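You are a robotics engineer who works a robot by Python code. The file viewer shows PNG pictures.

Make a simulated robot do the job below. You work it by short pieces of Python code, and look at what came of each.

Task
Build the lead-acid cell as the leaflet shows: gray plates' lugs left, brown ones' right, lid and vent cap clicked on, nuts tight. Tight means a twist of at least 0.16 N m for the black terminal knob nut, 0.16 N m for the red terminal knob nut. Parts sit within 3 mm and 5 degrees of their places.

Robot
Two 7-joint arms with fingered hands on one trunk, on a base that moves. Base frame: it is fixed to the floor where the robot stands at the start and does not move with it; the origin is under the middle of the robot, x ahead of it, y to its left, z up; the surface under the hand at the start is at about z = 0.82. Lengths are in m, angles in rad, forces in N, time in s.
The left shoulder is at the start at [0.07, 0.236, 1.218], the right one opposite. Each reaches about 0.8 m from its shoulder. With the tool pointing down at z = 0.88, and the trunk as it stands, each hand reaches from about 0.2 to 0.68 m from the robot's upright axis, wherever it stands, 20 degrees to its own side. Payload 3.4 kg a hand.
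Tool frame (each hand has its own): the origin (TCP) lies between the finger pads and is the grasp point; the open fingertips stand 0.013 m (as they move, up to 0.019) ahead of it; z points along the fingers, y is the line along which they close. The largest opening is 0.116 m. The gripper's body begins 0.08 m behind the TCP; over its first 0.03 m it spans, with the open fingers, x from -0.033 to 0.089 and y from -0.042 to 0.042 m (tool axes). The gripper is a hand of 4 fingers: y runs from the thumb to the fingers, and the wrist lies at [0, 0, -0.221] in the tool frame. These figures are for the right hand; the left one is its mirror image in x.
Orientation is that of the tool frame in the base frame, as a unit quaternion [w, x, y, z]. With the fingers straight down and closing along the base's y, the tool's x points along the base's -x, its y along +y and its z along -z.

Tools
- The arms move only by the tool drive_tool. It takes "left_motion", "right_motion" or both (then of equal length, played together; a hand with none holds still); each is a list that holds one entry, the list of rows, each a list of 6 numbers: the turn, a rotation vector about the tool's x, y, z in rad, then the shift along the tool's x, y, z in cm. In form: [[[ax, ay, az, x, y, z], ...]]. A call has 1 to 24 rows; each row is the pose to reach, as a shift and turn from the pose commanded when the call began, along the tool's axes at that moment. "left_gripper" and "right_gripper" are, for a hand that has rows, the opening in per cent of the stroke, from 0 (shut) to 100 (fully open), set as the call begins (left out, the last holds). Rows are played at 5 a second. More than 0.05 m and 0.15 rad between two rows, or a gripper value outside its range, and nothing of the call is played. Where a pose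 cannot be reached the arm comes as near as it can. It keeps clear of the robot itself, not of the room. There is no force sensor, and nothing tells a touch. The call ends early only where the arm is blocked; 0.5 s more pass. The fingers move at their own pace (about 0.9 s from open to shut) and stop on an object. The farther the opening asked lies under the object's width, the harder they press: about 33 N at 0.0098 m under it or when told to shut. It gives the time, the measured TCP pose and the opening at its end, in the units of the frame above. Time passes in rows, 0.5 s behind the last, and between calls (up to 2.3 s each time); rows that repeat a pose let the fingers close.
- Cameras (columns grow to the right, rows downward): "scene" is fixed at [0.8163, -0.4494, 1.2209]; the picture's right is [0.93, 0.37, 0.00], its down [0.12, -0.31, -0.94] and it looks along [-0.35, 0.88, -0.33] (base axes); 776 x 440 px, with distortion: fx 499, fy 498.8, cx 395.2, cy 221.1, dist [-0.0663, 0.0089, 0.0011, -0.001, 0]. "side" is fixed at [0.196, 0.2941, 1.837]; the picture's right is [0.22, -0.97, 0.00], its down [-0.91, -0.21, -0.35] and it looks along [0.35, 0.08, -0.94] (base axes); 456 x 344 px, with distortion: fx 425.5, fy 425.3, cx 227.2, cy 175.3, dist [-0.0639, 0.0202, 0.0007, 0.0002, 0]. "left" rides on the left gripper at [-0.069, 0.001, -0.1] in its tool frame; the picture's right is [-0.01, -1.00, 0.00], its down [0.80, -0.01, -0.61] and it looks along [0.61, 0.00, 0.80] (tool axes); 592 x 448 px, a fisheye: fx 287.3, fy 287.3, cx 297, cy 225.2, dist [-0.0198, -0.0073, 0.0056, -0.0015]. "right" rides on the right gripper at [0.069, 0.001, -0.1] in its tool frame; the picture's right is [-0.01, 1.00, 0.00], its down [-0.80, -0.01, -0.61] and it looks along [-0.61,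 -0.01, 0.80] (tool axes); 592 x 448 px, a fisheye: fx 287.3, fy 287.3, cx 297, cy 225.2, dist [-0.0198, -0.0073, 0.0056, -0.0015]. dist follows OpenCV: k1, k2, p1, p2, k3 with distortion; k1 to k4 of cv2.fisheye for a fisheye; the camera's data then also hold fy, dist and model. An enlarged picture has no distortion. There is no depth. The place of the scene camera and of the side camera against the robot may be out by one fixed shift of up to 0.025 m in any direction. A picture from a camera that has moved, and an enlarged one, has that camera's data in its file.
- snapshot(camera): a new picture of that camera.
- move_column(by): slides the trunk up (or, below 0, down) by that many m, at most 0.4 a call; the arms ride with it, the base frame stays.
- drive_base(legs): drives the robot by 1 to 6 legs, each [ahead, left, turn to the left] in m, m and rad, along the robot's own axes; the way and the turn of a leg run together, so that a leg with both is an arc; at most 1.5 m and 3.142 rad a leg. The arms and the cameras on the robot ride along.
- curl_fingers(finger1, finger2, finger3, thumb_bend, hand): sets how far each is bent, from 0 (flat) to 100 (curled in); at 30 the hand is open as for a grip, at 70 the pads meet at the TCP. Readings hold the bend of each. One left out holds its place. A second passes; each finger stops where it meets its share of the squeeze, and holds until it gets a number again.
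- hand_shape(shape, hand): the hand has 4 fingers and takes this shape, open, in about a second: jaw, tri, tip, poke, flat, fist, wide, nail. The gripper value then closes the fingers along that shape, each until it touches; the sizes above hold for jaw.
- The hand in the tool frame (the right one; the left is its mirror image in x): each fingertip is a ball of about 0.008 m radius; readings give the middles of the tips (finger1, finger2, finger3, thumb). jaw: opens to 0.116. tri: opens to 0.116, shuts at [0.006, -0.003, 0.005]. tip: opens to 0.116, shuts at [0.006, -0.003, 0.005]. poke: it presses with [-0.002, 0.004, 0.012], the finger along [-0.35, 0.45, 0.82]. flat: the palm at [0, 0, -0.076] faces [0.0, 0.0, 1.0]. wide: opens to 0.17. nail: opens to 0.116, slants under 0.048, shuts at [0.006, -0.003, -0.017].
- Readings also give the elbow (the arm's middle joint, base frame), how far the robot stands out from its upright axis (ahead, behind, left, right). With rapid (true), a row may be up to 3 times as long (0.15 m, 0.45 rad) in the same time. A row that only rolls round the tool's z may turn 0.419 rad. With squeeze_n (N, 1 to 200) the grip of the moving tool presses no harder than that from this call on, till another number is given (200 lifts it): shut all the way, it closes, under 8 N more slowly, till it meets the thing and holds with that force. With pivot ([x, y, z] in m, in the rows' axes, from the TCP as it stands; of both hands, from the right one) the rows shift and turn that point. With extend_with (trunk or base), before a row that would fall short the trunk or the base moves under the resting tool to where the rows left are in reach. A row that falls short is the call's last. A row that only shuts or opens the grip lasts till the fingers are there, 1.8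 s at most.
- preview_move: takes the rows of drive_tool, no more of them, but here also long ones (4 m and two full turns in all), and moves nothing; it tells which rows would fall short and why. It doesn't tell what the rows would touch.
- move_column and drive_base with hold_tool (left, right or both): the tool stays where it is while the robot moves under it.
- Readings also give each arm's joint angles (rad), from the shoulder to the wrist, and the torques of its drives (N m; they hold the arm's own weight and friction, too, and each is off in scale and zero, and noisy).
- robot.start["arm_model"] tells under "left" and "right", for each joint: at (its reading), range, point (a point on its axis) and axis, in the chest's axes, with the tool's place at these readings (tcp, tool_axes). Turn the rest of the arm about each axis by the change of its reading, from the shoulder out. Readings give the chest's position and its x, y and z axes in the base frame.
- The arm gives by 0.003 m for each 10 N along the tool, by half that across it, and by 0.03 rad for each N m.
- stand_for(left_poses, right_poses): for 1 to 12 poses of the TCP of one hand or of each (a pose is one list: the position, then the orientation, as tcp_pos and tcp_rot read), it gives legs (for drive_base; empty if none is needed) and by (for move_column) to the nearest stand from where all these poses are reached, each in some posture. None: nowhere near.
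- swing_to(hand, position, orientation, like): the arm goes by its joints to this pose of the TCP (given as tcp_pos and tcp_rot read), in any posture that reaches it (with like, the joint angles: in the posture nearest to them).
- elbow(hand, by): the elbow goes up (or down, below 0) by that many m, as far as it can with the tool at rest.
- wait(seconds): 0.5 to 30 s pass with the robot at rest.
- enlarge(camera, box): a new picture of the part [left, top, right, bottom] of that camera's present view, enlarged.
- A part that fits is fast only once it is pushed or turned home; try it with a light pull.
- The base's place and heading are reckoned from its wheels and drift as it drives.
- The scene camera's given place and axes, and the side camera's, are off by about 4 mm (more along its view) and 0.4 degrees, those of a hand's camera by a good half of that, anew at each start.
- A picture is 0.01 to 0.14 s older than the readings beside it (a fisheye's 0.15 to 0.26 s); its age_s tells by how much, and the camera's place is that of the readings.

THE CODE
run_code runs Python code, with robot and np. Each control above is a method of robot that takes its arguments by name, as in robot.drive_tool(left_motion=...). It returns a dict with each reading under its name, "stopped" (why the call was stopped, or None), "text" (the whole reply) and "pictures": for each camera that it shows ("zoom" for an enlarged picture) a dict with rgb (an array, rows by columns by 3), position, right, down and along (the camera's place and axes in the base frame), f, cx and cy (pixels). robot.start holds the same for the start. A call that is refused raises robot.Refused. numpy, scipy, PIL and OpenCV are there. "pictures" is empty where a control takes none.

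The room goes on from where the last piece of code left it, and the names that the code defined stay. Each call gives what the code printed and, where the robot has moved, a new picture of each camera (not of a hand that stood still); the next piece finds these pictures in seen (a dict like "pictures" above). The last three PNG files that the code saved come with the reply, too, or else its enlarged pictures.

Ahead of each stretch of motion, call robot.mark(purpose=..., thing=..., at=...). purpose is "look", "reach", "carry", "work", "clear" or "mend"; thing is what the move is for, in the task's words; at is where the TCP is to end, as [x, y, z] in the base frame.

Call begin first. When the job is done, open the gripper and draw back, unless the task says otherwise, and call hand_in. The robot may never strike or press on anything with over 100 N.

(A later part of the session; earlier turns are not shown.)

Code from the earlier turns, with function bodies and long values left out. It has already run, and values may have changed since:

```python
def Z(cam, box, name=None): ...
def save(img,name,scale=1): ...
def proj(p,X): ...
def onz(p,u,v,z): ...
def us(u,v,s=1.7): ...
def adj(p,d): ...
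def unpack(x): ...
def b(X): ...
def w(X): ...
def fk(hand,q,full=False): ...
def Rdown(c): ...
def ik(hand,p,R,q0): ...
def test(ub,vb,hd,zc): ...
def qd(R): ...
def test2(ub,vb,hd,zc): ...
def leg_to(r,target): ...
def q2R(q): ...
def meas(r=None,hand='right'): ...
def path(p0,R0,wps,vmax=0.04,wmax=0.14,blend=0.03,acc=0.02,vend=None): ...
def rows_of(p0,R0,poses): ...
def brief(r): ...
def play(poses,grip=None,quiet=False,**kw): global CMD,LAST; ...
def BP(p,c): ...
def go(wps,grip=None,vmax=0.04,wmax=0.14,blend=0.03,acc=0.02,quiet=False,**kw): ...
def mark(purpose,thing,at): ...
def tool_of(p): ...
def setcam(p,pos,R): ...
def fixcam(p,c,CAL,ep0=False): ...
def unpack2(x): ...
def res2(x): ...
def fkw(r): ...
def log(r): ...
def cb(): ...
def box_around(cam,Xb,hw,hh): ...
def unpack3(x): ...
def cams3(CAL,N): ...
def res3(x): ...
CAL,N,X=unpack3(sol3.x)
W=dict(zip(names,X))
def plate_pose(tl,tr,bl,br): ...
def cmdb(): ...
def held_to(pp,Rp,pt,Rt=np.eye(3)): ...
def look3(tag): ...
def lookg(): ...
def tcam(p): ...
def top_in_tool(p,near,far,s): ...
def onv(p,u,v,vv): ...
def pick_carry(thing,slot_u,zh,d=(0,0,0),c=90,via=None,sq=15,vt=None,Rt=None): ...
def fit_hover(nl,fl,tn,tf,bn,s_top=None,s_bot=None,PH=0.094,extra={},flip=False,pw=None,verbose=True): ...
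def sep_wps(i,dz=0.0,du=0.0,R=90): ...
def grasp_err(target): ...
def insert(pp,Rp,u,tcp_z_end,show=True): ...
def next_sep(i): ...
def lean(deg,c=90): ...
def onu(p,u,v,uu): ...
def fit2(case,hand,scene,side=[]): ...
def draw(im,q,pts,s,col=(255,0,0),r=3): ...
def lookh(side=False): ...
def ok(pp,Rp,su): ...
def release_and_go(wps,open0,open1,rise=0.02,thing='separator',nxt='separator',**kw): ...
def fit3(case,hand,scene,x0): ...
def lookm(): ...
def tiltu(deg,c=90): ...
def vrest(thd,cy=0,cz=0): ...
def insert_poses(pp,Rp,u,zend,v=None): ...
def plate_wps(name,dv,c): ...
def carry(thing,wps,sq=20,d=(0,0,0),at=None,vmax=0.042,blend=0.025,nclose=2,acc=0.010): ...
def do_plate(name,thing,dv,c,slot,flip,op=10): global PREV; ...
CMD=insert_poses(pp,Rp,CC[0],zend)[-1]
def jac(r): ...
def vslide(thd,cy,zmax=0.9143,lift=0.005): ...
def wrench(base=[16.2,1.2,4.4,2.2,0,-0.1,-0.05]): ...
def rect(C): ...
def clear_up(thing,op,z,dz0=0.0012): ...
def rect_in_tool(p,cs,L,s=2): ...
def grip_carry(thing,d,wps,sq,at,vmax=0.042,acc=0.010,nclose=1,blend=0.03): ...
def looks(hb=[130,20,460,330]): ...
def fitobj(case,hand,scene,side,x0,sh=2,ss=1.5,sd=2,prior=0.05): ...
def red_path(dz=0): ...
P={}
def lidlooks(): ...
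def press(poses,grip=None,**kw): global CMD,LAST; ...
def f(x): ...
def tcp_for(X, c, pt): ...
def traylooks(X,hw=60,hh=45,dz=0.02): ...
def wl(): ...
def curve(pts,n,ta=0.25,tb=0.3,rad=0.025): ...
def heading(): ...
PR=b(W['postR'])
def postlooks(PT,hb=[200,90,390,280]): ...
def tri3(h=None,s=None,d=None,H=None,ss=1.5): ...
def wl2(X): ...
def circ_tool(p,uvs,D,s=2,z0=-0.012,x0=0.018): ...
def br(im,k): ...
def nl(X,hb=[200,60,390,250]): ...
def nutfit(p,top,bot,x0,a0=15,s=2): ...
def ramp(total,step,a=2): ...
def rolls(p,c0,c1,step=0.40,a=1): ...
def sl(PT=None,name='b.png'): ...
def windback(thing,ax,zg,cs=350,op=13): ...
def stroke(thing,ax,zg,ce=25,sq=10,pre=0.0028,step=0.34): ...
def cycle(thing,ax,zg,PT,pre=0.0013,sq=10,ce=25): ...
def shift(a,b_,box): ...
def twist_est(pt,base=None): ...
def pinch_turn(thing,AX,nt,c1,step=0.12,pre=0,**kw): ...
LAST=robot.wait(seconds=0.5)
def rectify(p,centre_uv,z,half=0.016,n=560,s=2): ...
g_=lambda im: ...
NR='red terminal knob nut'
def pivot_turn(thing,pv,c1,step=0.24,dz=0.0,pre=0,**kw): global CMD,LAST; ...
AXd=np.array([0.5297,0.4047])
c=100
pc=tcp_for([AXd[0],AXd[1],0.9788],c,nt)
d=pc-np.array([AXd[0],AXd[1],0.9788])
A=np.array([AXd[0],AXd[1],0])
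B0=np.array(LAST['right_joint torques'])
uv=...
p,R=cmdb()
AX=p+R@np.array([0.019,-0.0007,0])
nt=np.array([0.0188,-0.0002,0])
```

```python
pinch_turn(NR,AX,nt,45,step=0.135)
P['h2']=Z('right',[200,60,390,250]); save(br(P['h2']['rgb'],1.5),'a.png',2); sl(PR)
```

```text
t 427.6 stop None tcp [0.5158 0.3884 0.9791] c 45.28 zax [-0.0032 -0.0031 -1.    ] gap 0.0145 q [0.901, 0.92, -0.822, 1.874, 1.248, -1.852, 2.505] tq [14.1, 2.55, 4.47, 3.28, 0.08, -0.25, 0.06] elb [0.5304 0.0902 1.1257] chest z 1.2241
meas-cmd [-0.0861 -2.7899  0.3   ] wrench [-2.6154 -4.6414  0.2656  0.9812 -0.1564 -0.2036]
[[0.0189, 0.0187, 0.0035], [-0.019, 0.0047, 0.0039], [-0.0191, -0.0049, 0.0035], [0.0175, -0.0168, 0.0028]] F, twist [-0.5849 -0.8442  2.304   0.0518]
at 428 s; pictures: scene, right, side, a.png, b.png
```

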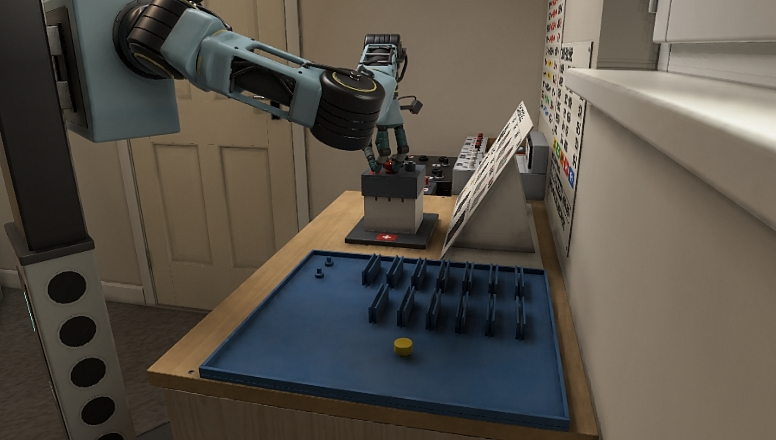

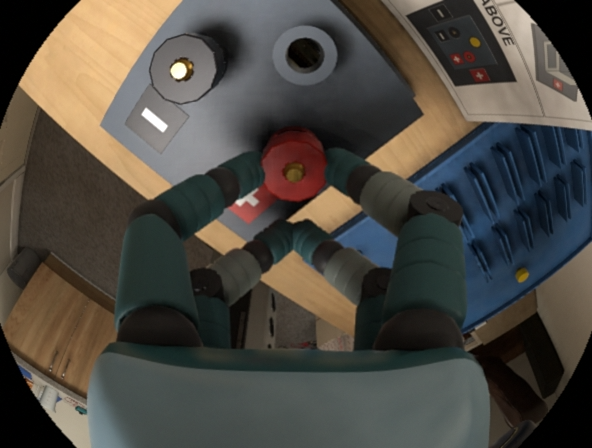

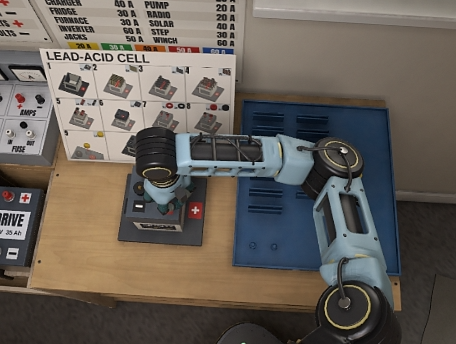

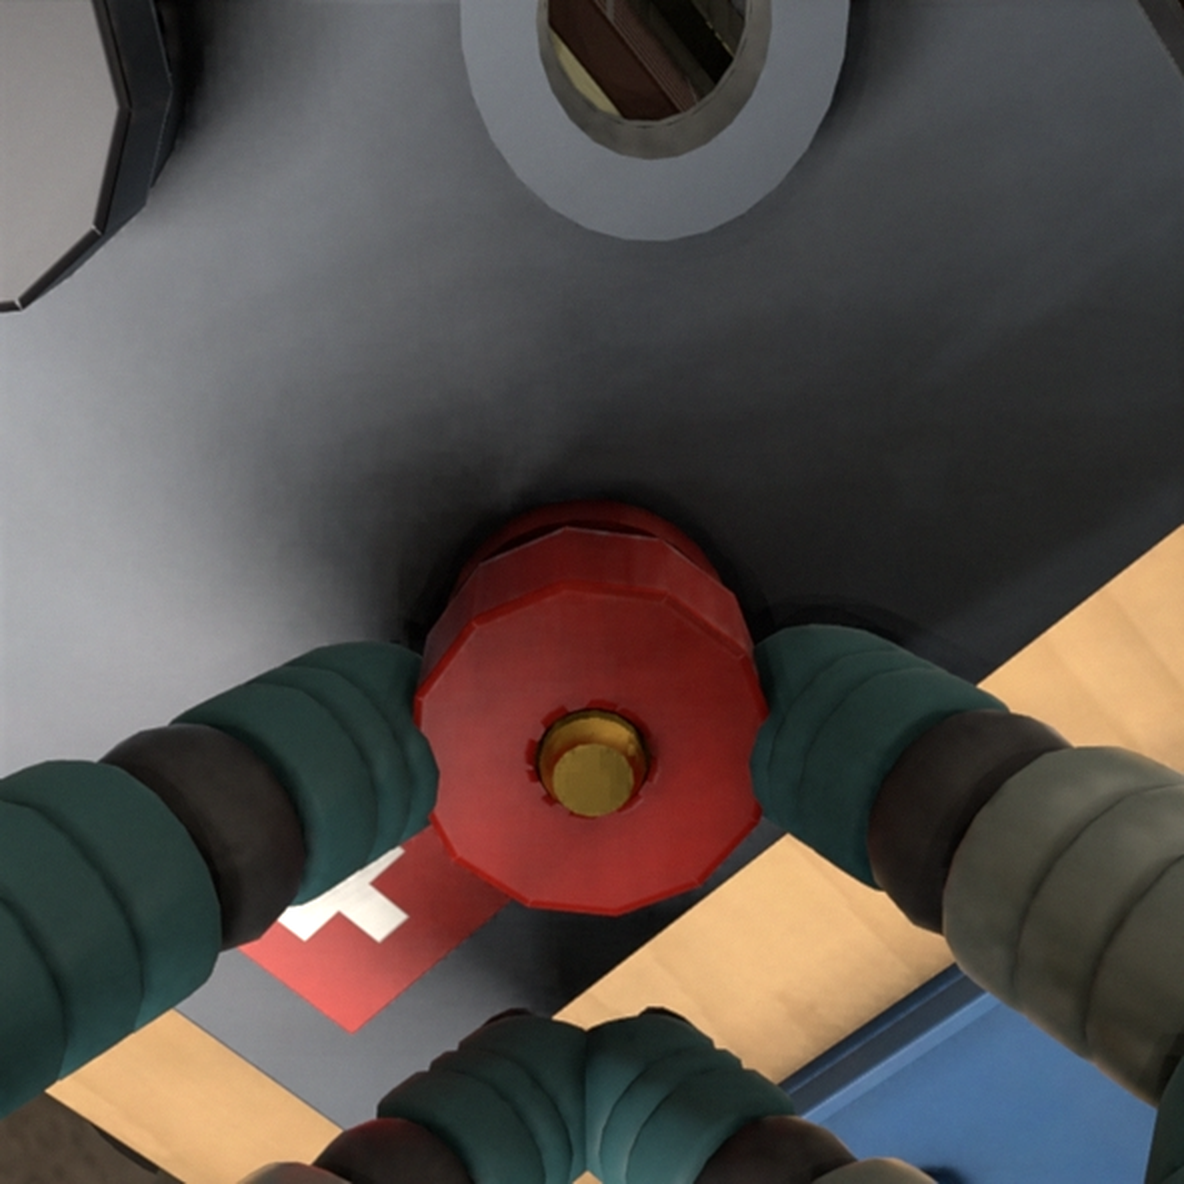

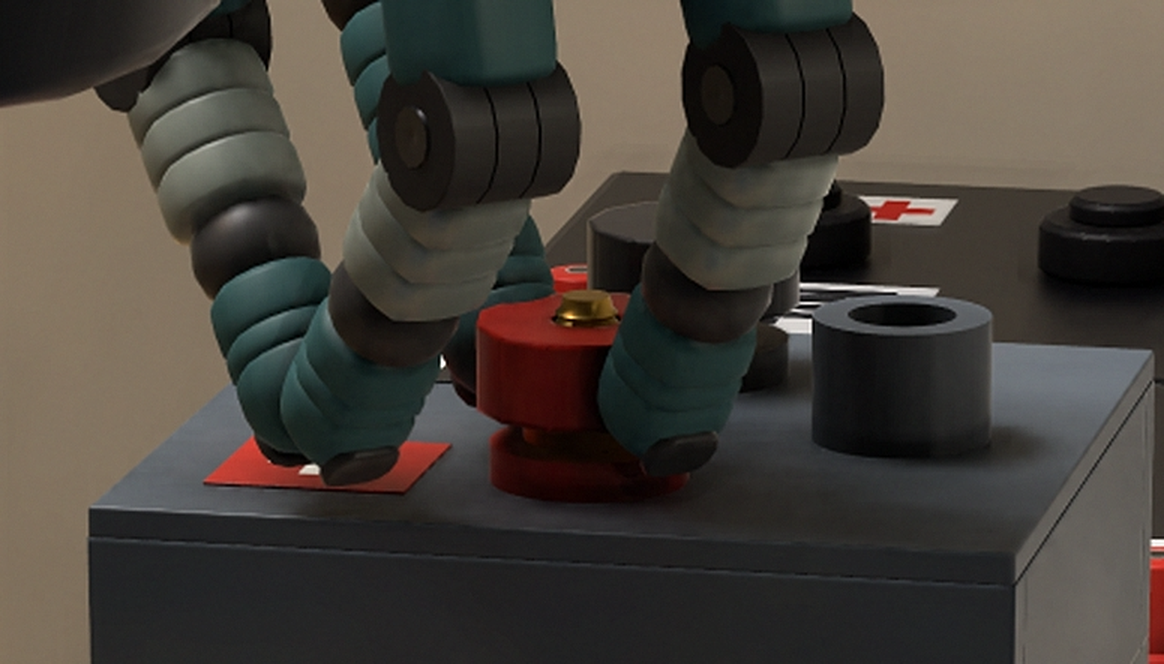

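```python
pinch_turn(NR,AX,nt,21,step=0.11)
P['h3']=Z('right',[200,60,390,250]); save(br(P['h3']['rgb'],1.5),'a.png',2); sl(PR)
```

```text
t 428.9 stop None tcp [0.5111 0.3941 0.9788] c 21.35 zax [-0.002  -0.0002 -1.    ] gap 0.0145 q [0.897, 0.89, -0.813, 1.868, 1.229, -1.864, 2.93] tq [14.51, 3.46, 3.76, 2.79, -0.07, -0.58, 0.28] elb [0.5302 0.0971 1.1221] chest z 1.2241
meas-cmd [-0.3855 -3.5692  0.    ] wrench [-1.4813 -4.088   0.6787  0.3198 -0.3948 -0.3254]
[[0.0189, 0.0187, 0.0035], [-0.019, 0.0047, 0.0039], [-0.0191, -0.0049, 0.0035], [0.0172, -0.0168, 0.0033]] F, twist [ 0.0691 -2.2229  2.0479  0.2339]
at 429 s; pictures: scene, right, side, a.png, b.png
```

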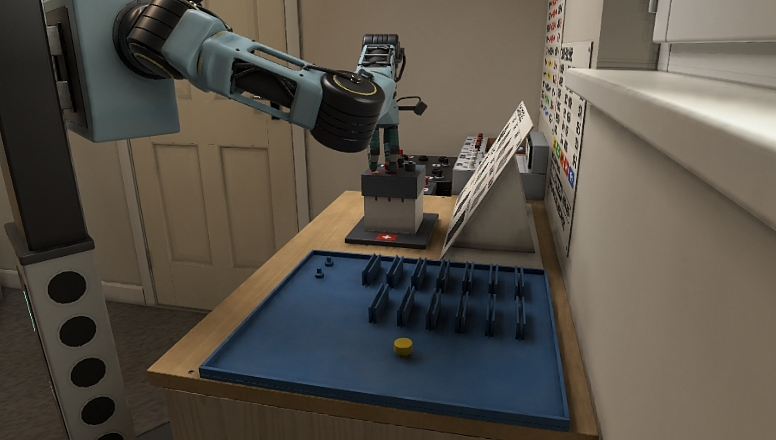

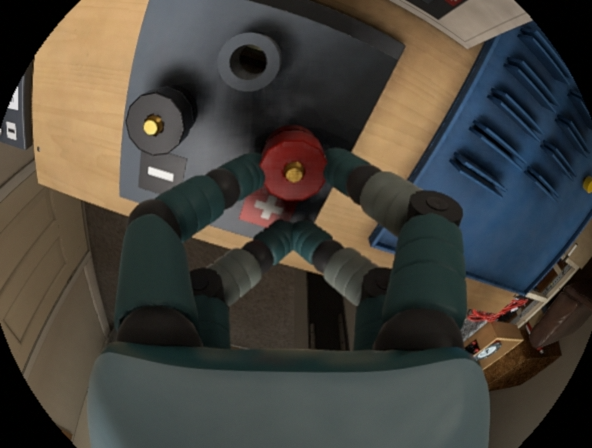

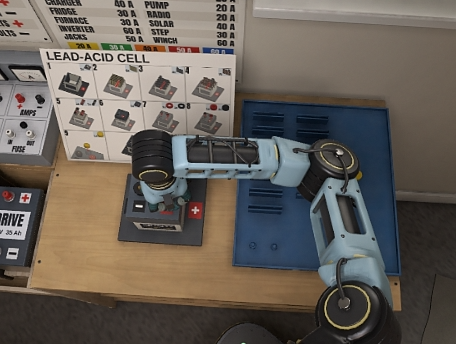

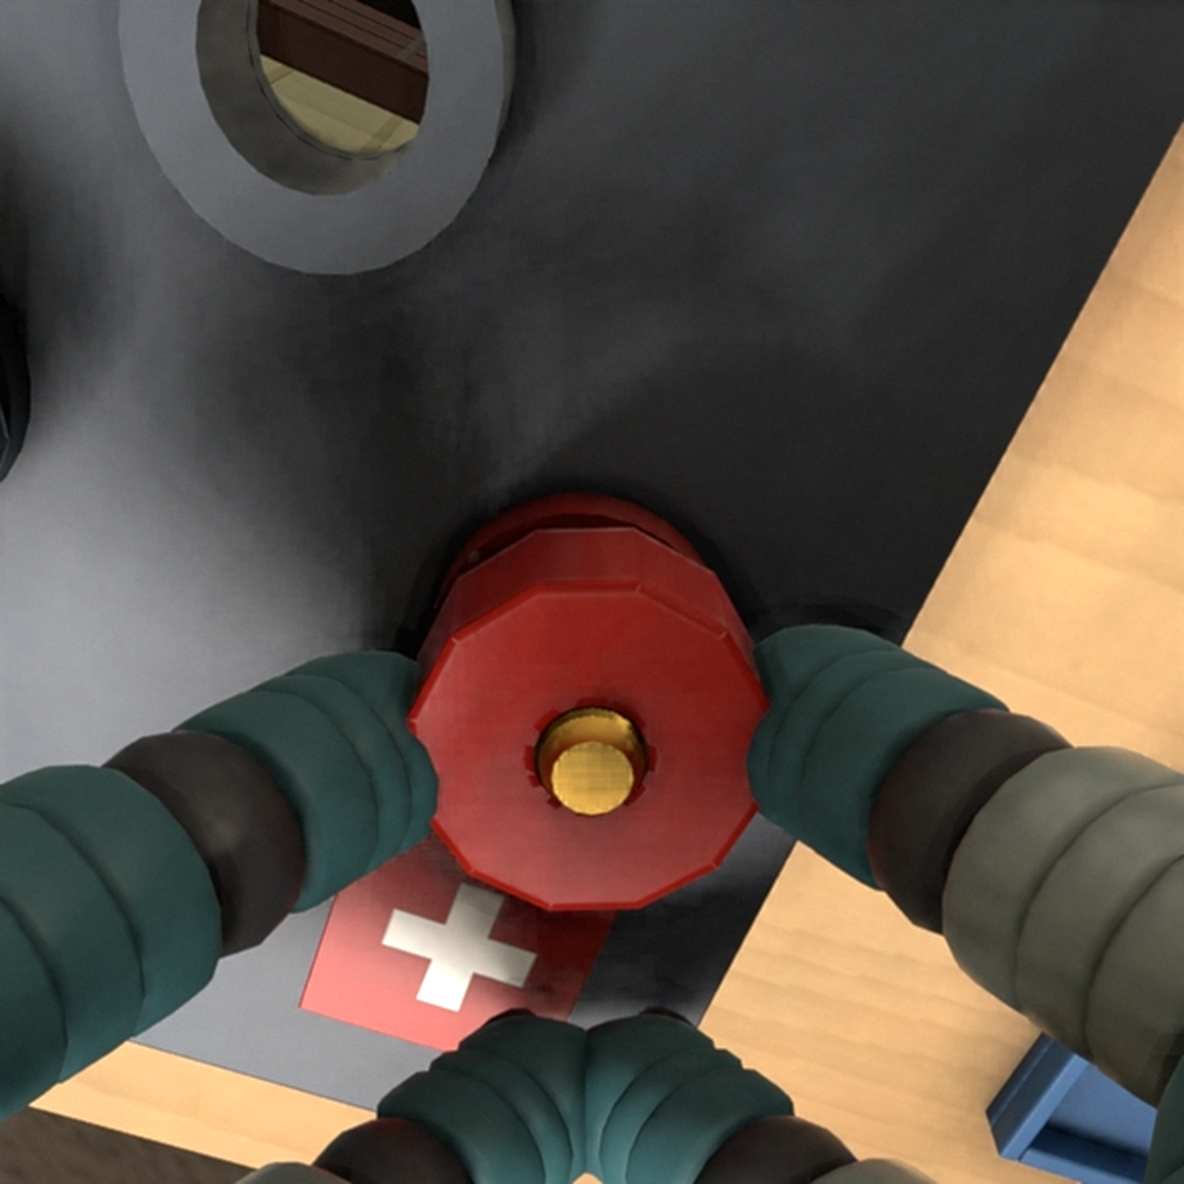

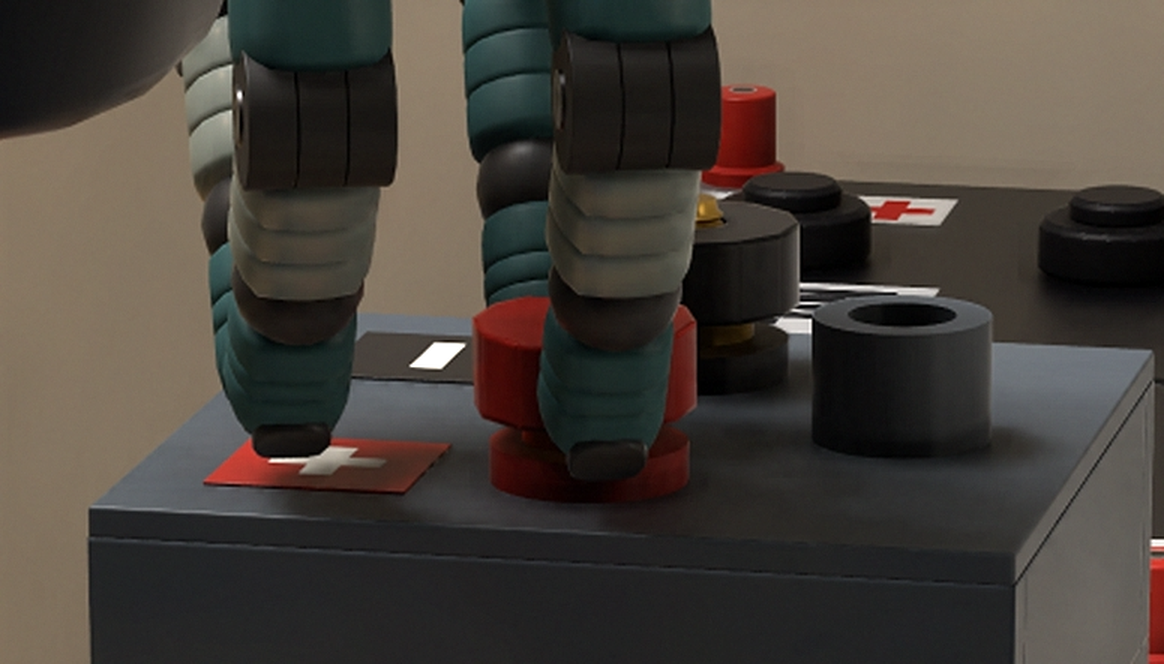

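```python
for i in range(4):
    r=robot.snapshot(camera='right'); print(r.get('right_joint torques'), r.get('time'))
def ang(p,uvs,z=-0.0013):
    c=tcam(p); X=np.array([onz(c,*us(*uv,2),z)[:2] for uv in uvs])
    A=np.c_[2*X,np.ones(len(X))]; s=np.linalg.lstsq(A,(X**2).sum(1),rcond=None)[0]; C=s[:2]
    a=np.degrees(np.arctan2(*(X-C).T[::-1])); return C, np.round(a%30,1)
print(ang(P['h2'],[(568,580),(668,593),(741,655),(616,914),(531,908),(457,862),(472,617),(702,880)]))
print(ang(P['h3'],[(536,586),(639,582),(726,633),(719,865),(640,907),(549,909),(469,874),(452,637)]))
```

```text
None None
None None
None None
None None
(array([0.0188, 0.0005]), array([24.6, 24. , 23.4, 21.8, 20.4, 20.1, 23.8, 20.2]))
(array([0.0189, 0.0006]), array([14.8, 14.9, 15.2, 12.9, 13.7, 14.6, 14.2, 14.5]))
at 429 s; pictures: none, as the robot has not moved
```

```python
ps=[BP(tcp_for(AX,c_,nt),c_) for c_ in (18,15,12,9)]
r=robot.preview_move(right_motion=[rows_of(*CMD,ps)]); print(r['text'])
```

```text
right hand would fall short: row 4 (row 4: joint 6, 7 at its end (1 is at the shoulder); short by 0.002 m and 0.052 rad; another posture of the arm reaches the last pose; with extend_with the robot looks for a place from which the rows are in reach)
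right fingertips at the last pose, as now bent (base frame): [[0.463, 0.464, 0.975], [0.422, 0.466, 0.975], [0.419, 0.475, 0.975], [0.449, 0.498, 0.976]]
at 429 s; pictures: scene, side
```

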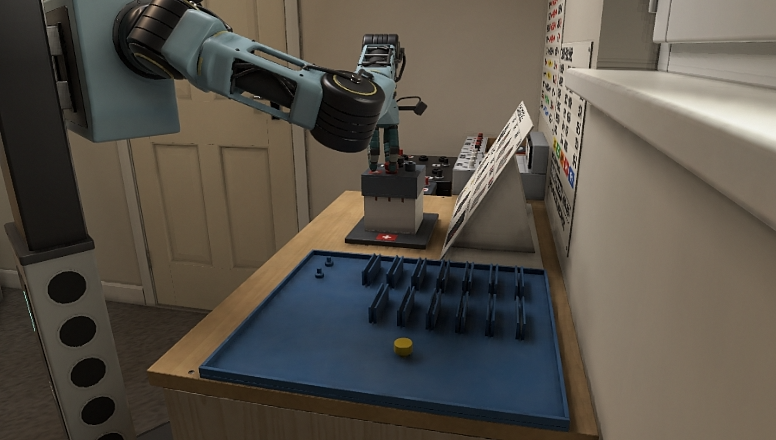

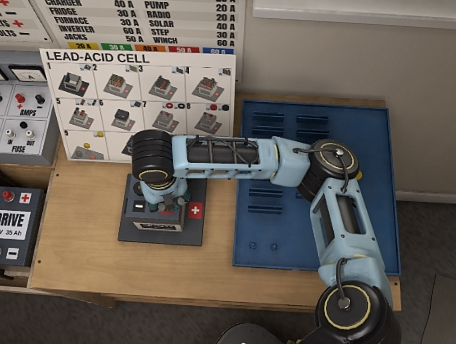

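```python
cs=[21,27,35,43,50,56]
ps=[BP(tcp_for(AX,c_,nt),c_) for c_ in cs]
mark('reach',NR,b(ps[-1][0])); press(ps,grip=27)
B0=np.array(LAST['right_joint torques'])
P['h4']=Z('right',[200,60,390,250]); save(br(P['h4']['rgb'],1.5),'c.png',2)
pinch_turn(NR,AX,nt,40,step=0.075,pre=3,grip=0,squeeze_n=28)
P['h5']=Z('right',[200,60,390,250]); save(br(P['h5']['rgb'],1.5),'a.png',2); sl(PR)
```

```text
t 431.4 stop None tcp [0.5183 0.3861 0.98  ] c 55.86 zax [ 0.  0. -1.] gap 0.0305 q [0.915, 0.939, -0.838, 1.876, 1.26, -1.838, 2.314] tq [13.88, 2.37, 3.78, 2.66, -0.1, 0.04, -0.12] elb [0.5389 0.0844 1.1309] chest z 1.224
meas-cmd [-0.3238 -2.7762  1.2   ] wrench [-0.4811 -1.1092 -1.9185  0.4342 -0.0177  0.0204]
t 433.6 stop None tcp [0.5127 0.3877 0.979 ] c 40.26 zax [ 0.  0. -1.] gap 0.015 q [0.894, 0.916, -0.815, 1.88, 1.243, -1.852, 2.594] tq [17.38, 3.33, 4.85, 2.15, -1.6, 0.44, 0.14] elb [0.5338 0.0909 1.1242] chest z 1.2225
meas-cmd [-2.0058 -4.5995  0.2   ] wrench [ 3.1145  4.9602  2.0746 -0.5574 -1.0417 -0.1288]
[[0.019, 0.0199, 0.0038], [-0.0196, 0.0054, 0.004], [-0.0192, -0.0046, 0.0042], [0.0173, -0.0154, 0.0024]] F, twist [5.6969 2.8654 2.9021 0.2177]
at 434 s; pictures: scene, right, side, c.png, a.png, b.png
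```

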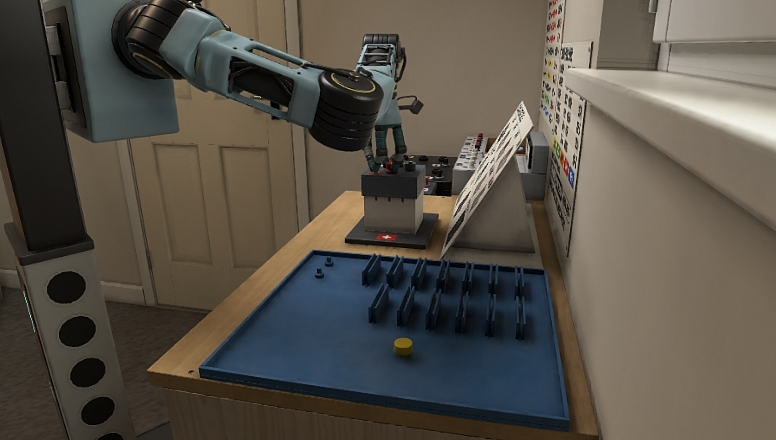

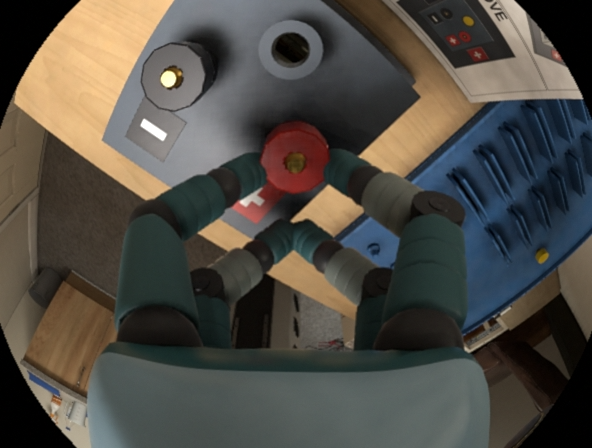

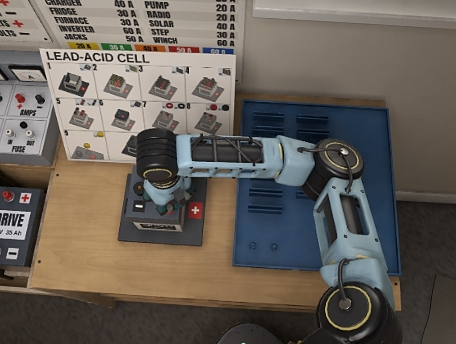

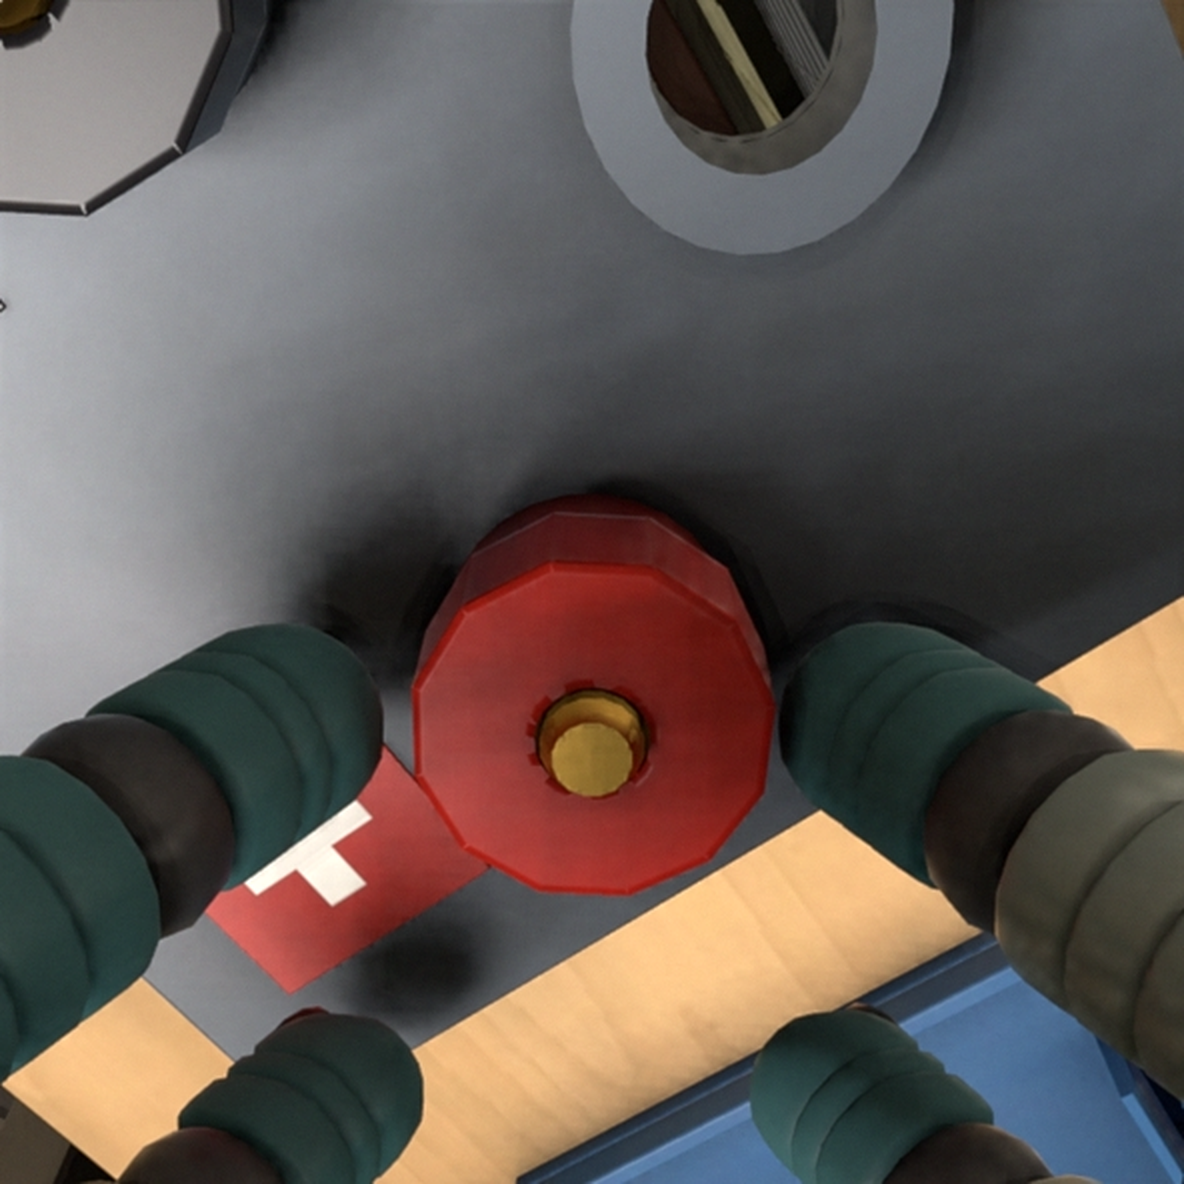

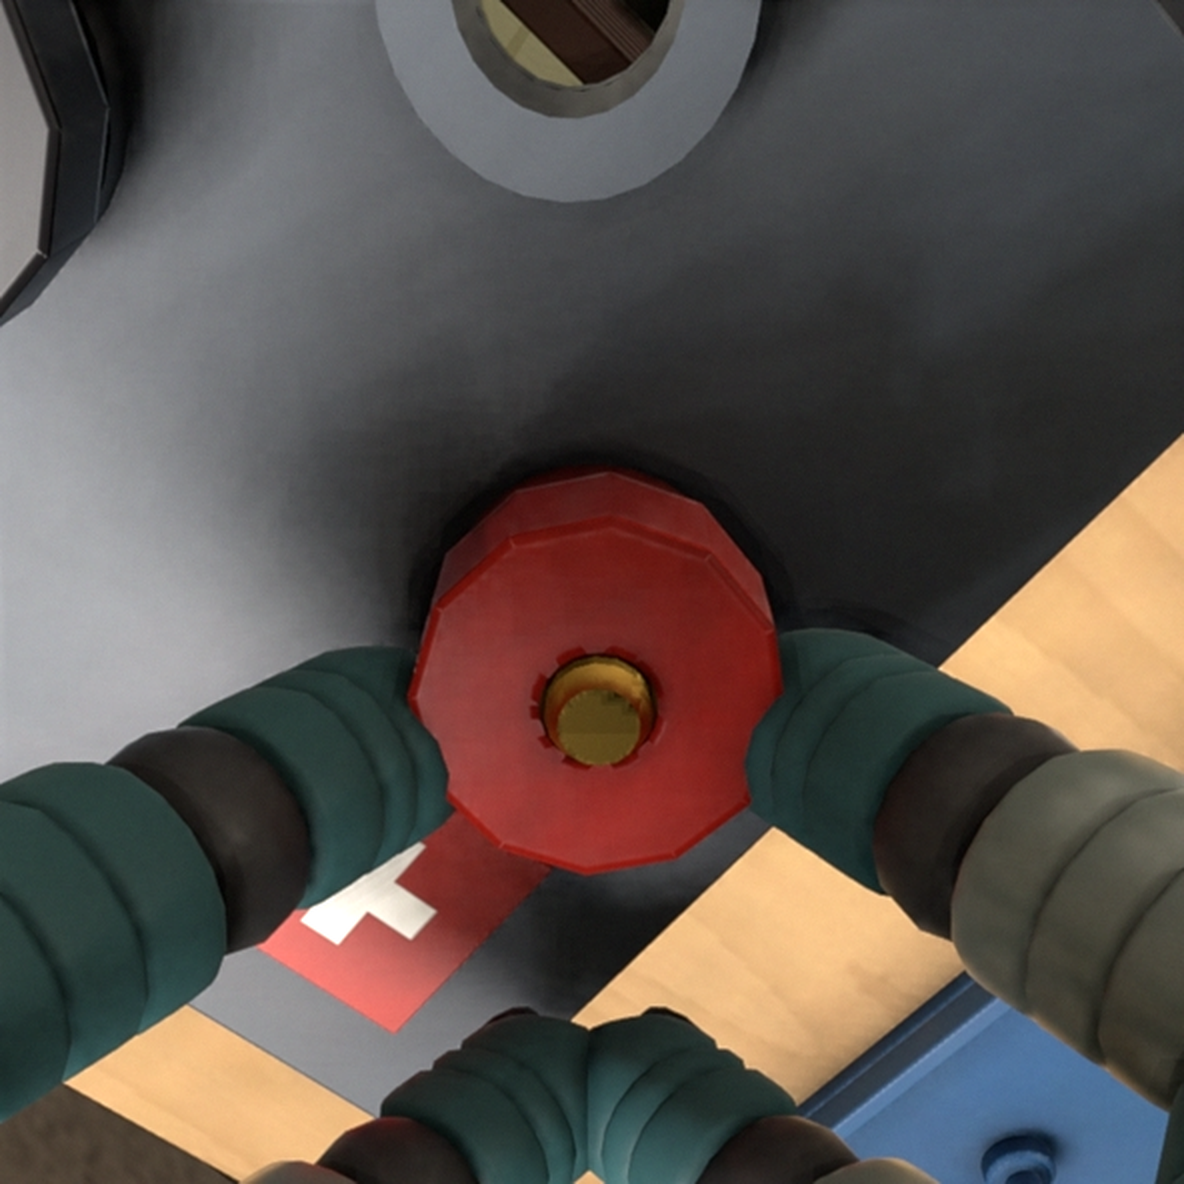

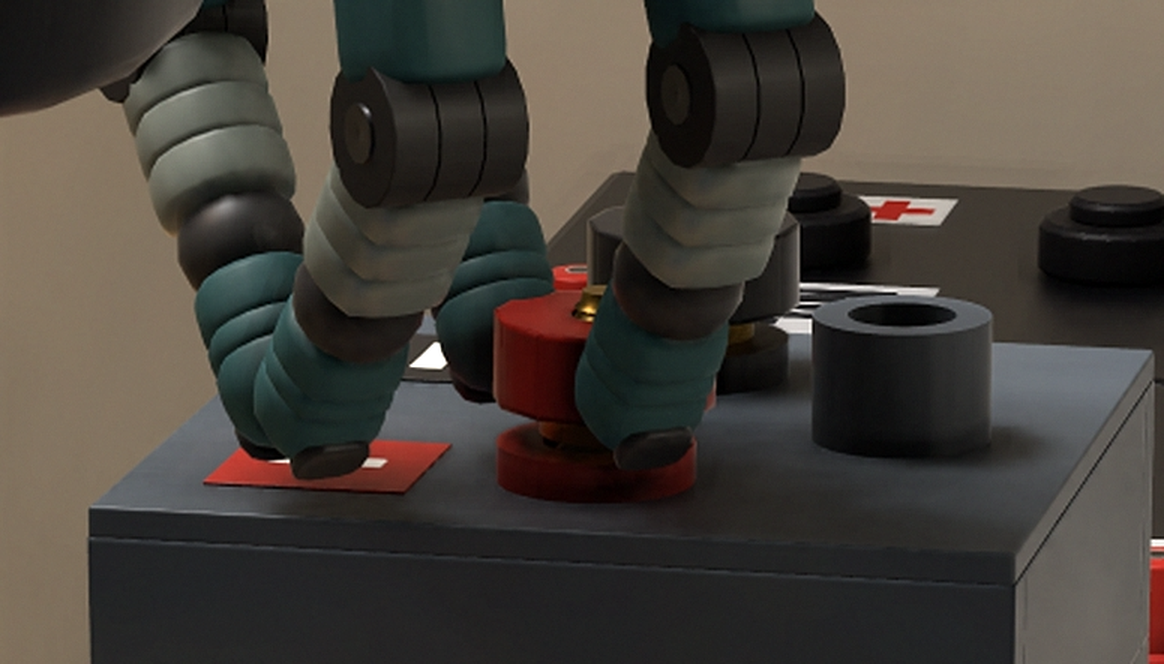

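```python
print(W['cap'],W['boss'])
CAP=np.array([0.6427,-0.0371,0.8457])
P['cs']=Z('scene',box_around('scene',CAP-[0,0,0.008],24,20)); save(br(P['cs']['rgb'],1.5),'a.png',1.5)
cs_=adj(P['cs'],CAL['S']); print(proj(cs_,w(CAP)) , proj(cs_,CAP))
ntc=np.array([0.0186,0,0])
hov=tcp_for(CAP+[0,0.0031,0.030],180,ntc); print(hov)
p,R=cmdb()
wps=[(p+[0,0,0.022],40),([0.55,0.30,1.005],75),([0.64,0.03,0.93],165),(hov+[0,0,0.012],180),(hov,180)]
ps=path(*CMD,[BP(*x) for x in wps],0.04,0.14,0.03,0.02); print(len(ps))
sub=ps[::2][:23]+[ps[-1]]
print(robot.preview_move(right_motion=[rows_of(*CMD,sub)])['text'])
```

```text
[0.6401 0.0682 0.8457] [0.4861 0.5175 0.976 ]
[[389.1479 171.2697]] [[ 44.6442 721.0308]]
[ 0.6613 -0.034   0.8757]
21
every row is in reach
right fingertips at the last pose, as now bent (base frame): [[0.636, 0.087, 0.871], [0.676, 0.08, 0.871], [0.678, 0.071, 0.871], [0.644, 0.053, 0.872]]
at 434 s; pictures: scene, side, a.png
```

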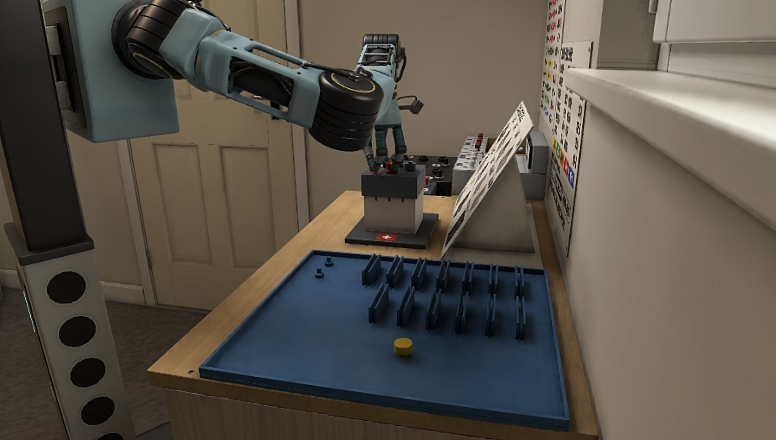

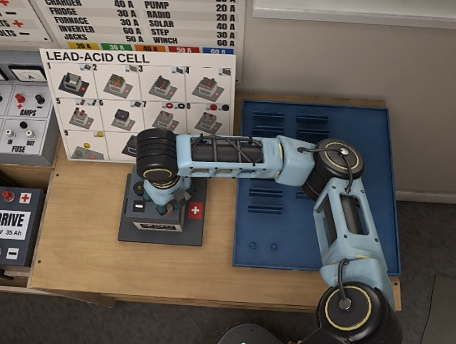

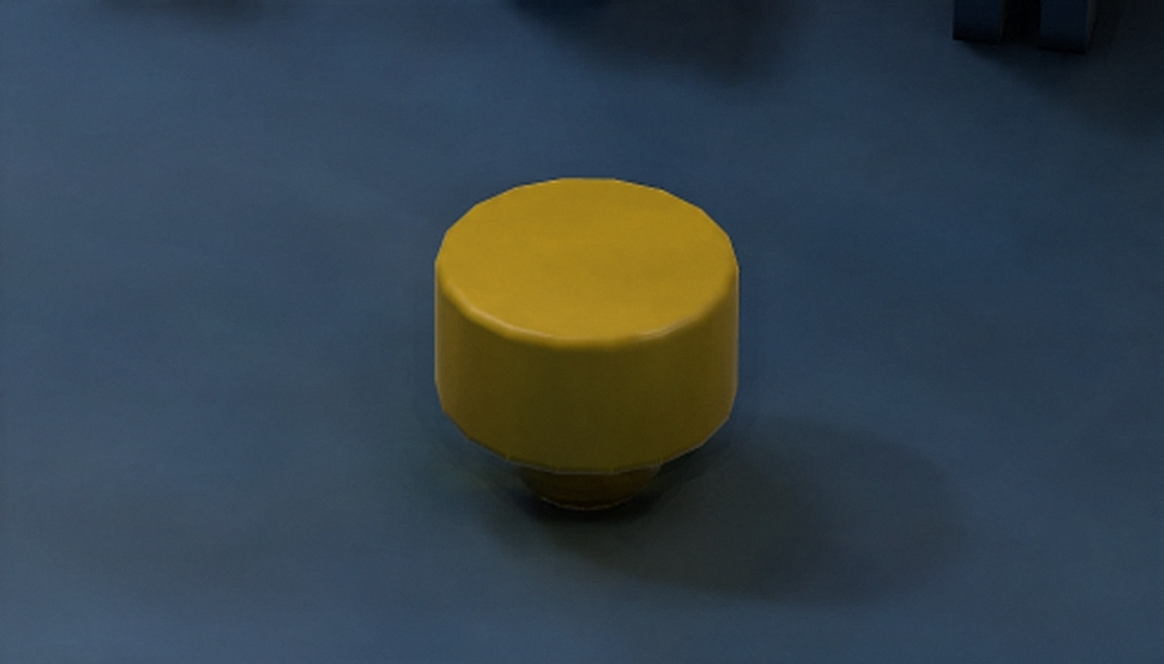

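```python
p,R=cmdb()
mark('clear',NR,p+[0,0,0.02])
play([BP(p,40),BP(p+[0,0,0.002],40),BP(p+[0,0,0.009],40),BP(p+[0,0,0.02],40)],grip=29,quiet=True)
mark('reach','yellow vent cap',hov)
go([([0.525,0.36,1.01],52),([0.55,0.28,1.005],80),([0.64,0.03,0.93],165),(hov+[0,0,0.012],180),(hov,180)])
P['h']=Z('right',[200,60,390,250]); save(br(P['h']['rgb'],1.5),'a.png',2); sl(PR)
P['cs']=Z('scene',box_around('scene',CAP+[0,0,0.008],48,32)); save(br(P['cs']['rgb'],1.5),'c.png',1.5)
print('cam tool',b(tool_of(P['h'])[0]),'minus cmd',b(tool_of(P['h'])[0]-CMD[0]), 'meas-cmd',b(meas()[0]-CMD[0]))
```

```text
t 440.8 stop None tcp [ 0.6624 -0.0371  0.8758] c 179.79 zax [-0.006   0.0005 -1.    ] gap 0.0333 q [0.813, 2.044, -1.59, 1.707, 1.88, -0.852, -1.065] tq [0.04, 7.03, 2.81, -0.37, -0.06, -0.04, -0.03] elb [ 0.4455 -0.123   1.2933] chest z 1.2252
cam tool [ 0.6624 -0.0368  0.8769] minus cmd [ 0.0011 -0.0028  0.0012] meas-cmd [ 0.0011 -0.0031  0.0001]
at 441 s; pictures: scene, right, side, a.png, b.png, c.png
```

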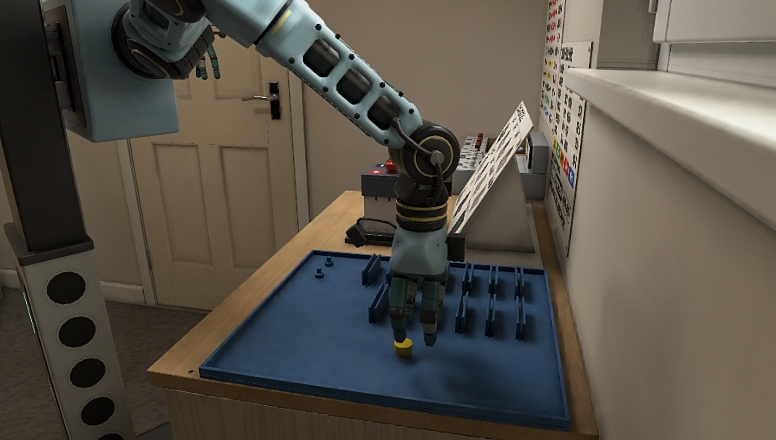

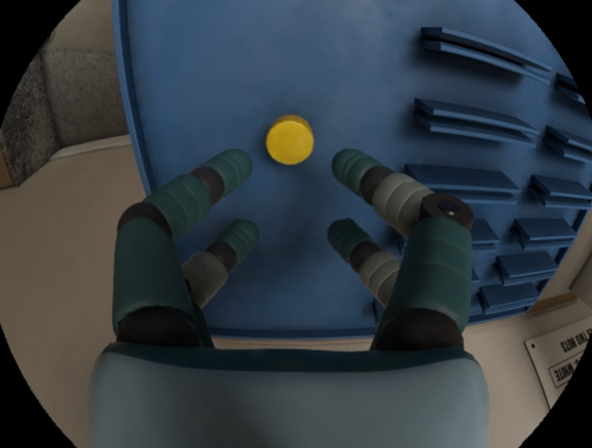

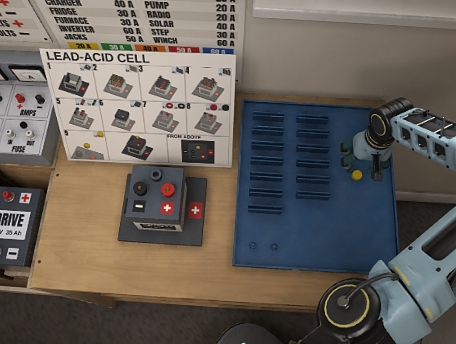

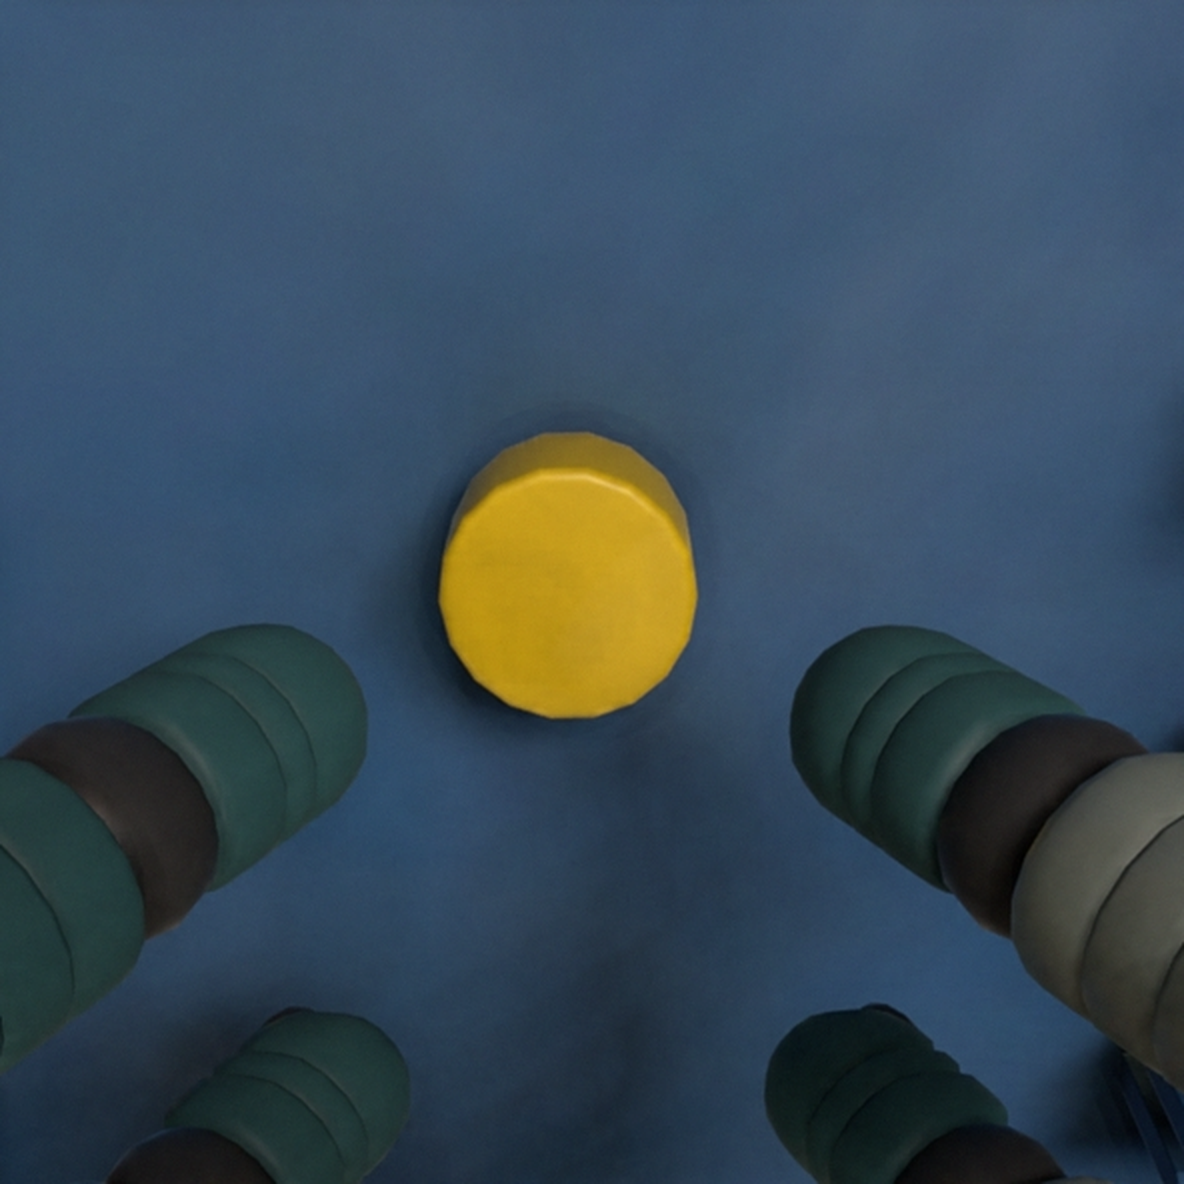

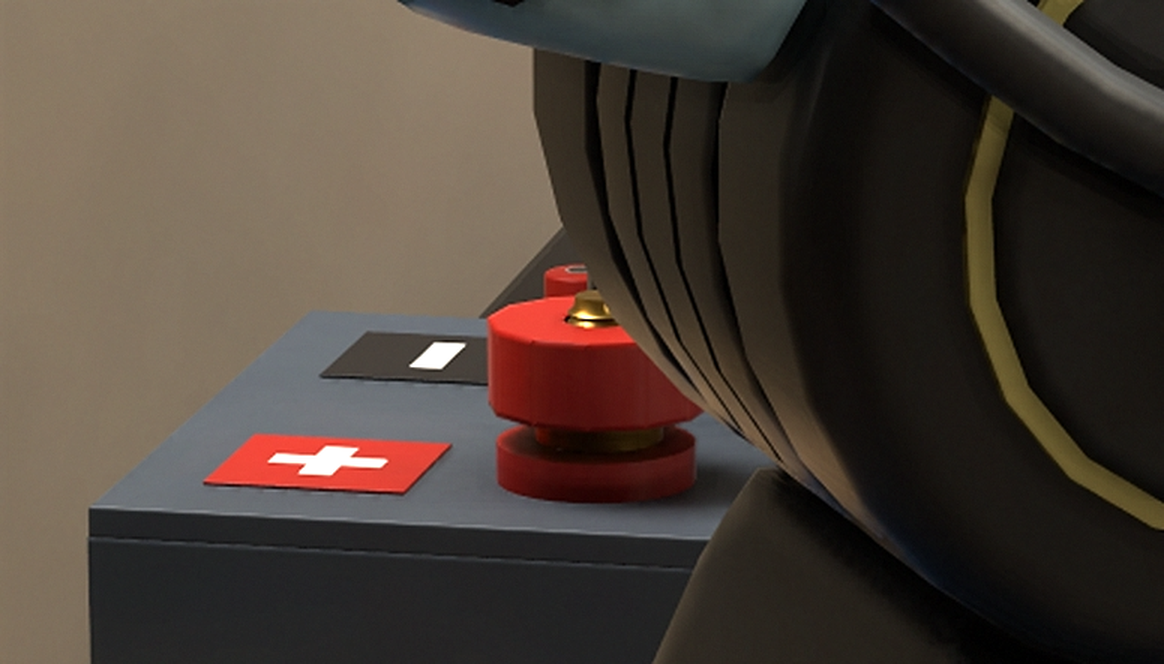

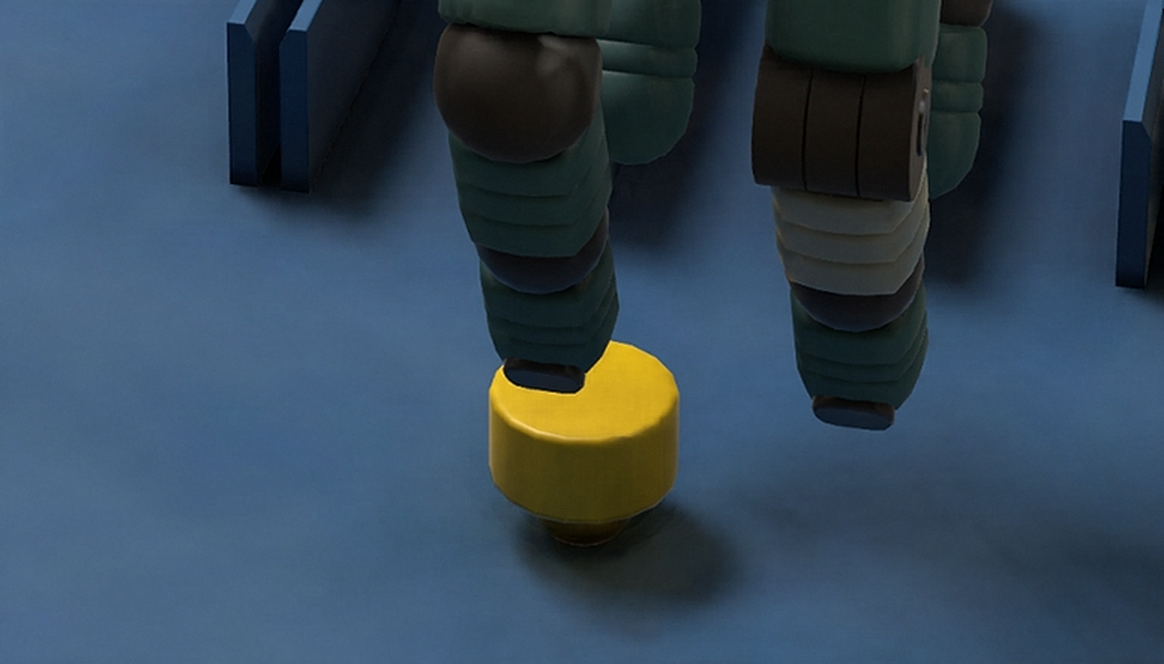

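```python
def ymask(p):
    im=p['rgb'].astype(float); return (im[...,0]>im[...,2]+25)&(im[...,1]>im[...,2]+15)&(im[...,1]>0.55*im[...,0])
uv=[(542,468),(587,467),(631,483),(667,513),(690,553),(697,597),(690,641),(668,679),(633,705),(592,717),(548,717),(507,704),(473,676),(448,639),(439,596),(446,552),(468,512),(502,483)]
for D in (0.024,0.0246,0.025): print(D,circ_tool(P['h'],uv,D,s=2,z0=0.03,x0=0.019))
c=tcam(P['h']); X=np.array([onz(c,*us(*q,2),0.030)[:2] for q in uv]); A=np.c_[2*X,np.ones(len(X))]; s=np.linalg.lstsq(A,(X**2).sum(1),rcond=None)[0]; print(s[:2],2*np.sqrt(s[2]+s[0]**2+s[1]**2))
cu=proj(c,np.r_[s[:2],0.030])[0]*2; print(cu)
P['hs']=P['cs']; P['hd']=Z('side',box_around('side',CAP,24,18)); save(P['hd']['rgb'],'c.png',2)
print(tri3(h=cu,s=(584,389)))
```

```text
0.024 (array([ 0.0195, -0.0016,  0.0298]), array([ 0.07,  0.09, -0.01, -0.07, -0.1 , -0.14,  0.04,  0.2 ,  0.1 , -0.09, -0.07,  0.04, -0.08,  0.04,  0.  , -0.06, -0.01,  0.04]))
0.0246 (array([ 0.0182, -0.0017,  0.0332]), array([ 0.07,  0.09, -0.01, -0.07, -0.1 , -0.14,  0.04,  0.2 ,  0.1 , -0.1 , -0.07,  0.05, -0.08,  0.04,  0.  , -0.06, -0.01,  0.04]))
0.025 (array([ 0.0173, -0.0018,  0.0355]), array([ 0.07,  0.09, -0.01, -0.07, -0.11, -0.14,  0.04,  0.21,  0.1 , -0.1 , -0.08,  0.05, -0.08,  0.04,  0.  , -0.06, -0.01,  0.04]))
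[ 0.0194 -0.0016] 0.024027250014044776
[568.3189 599.1747]
[ 0.6431 -0.0385  0.8464]
at 441 s; pictures: c.png
```

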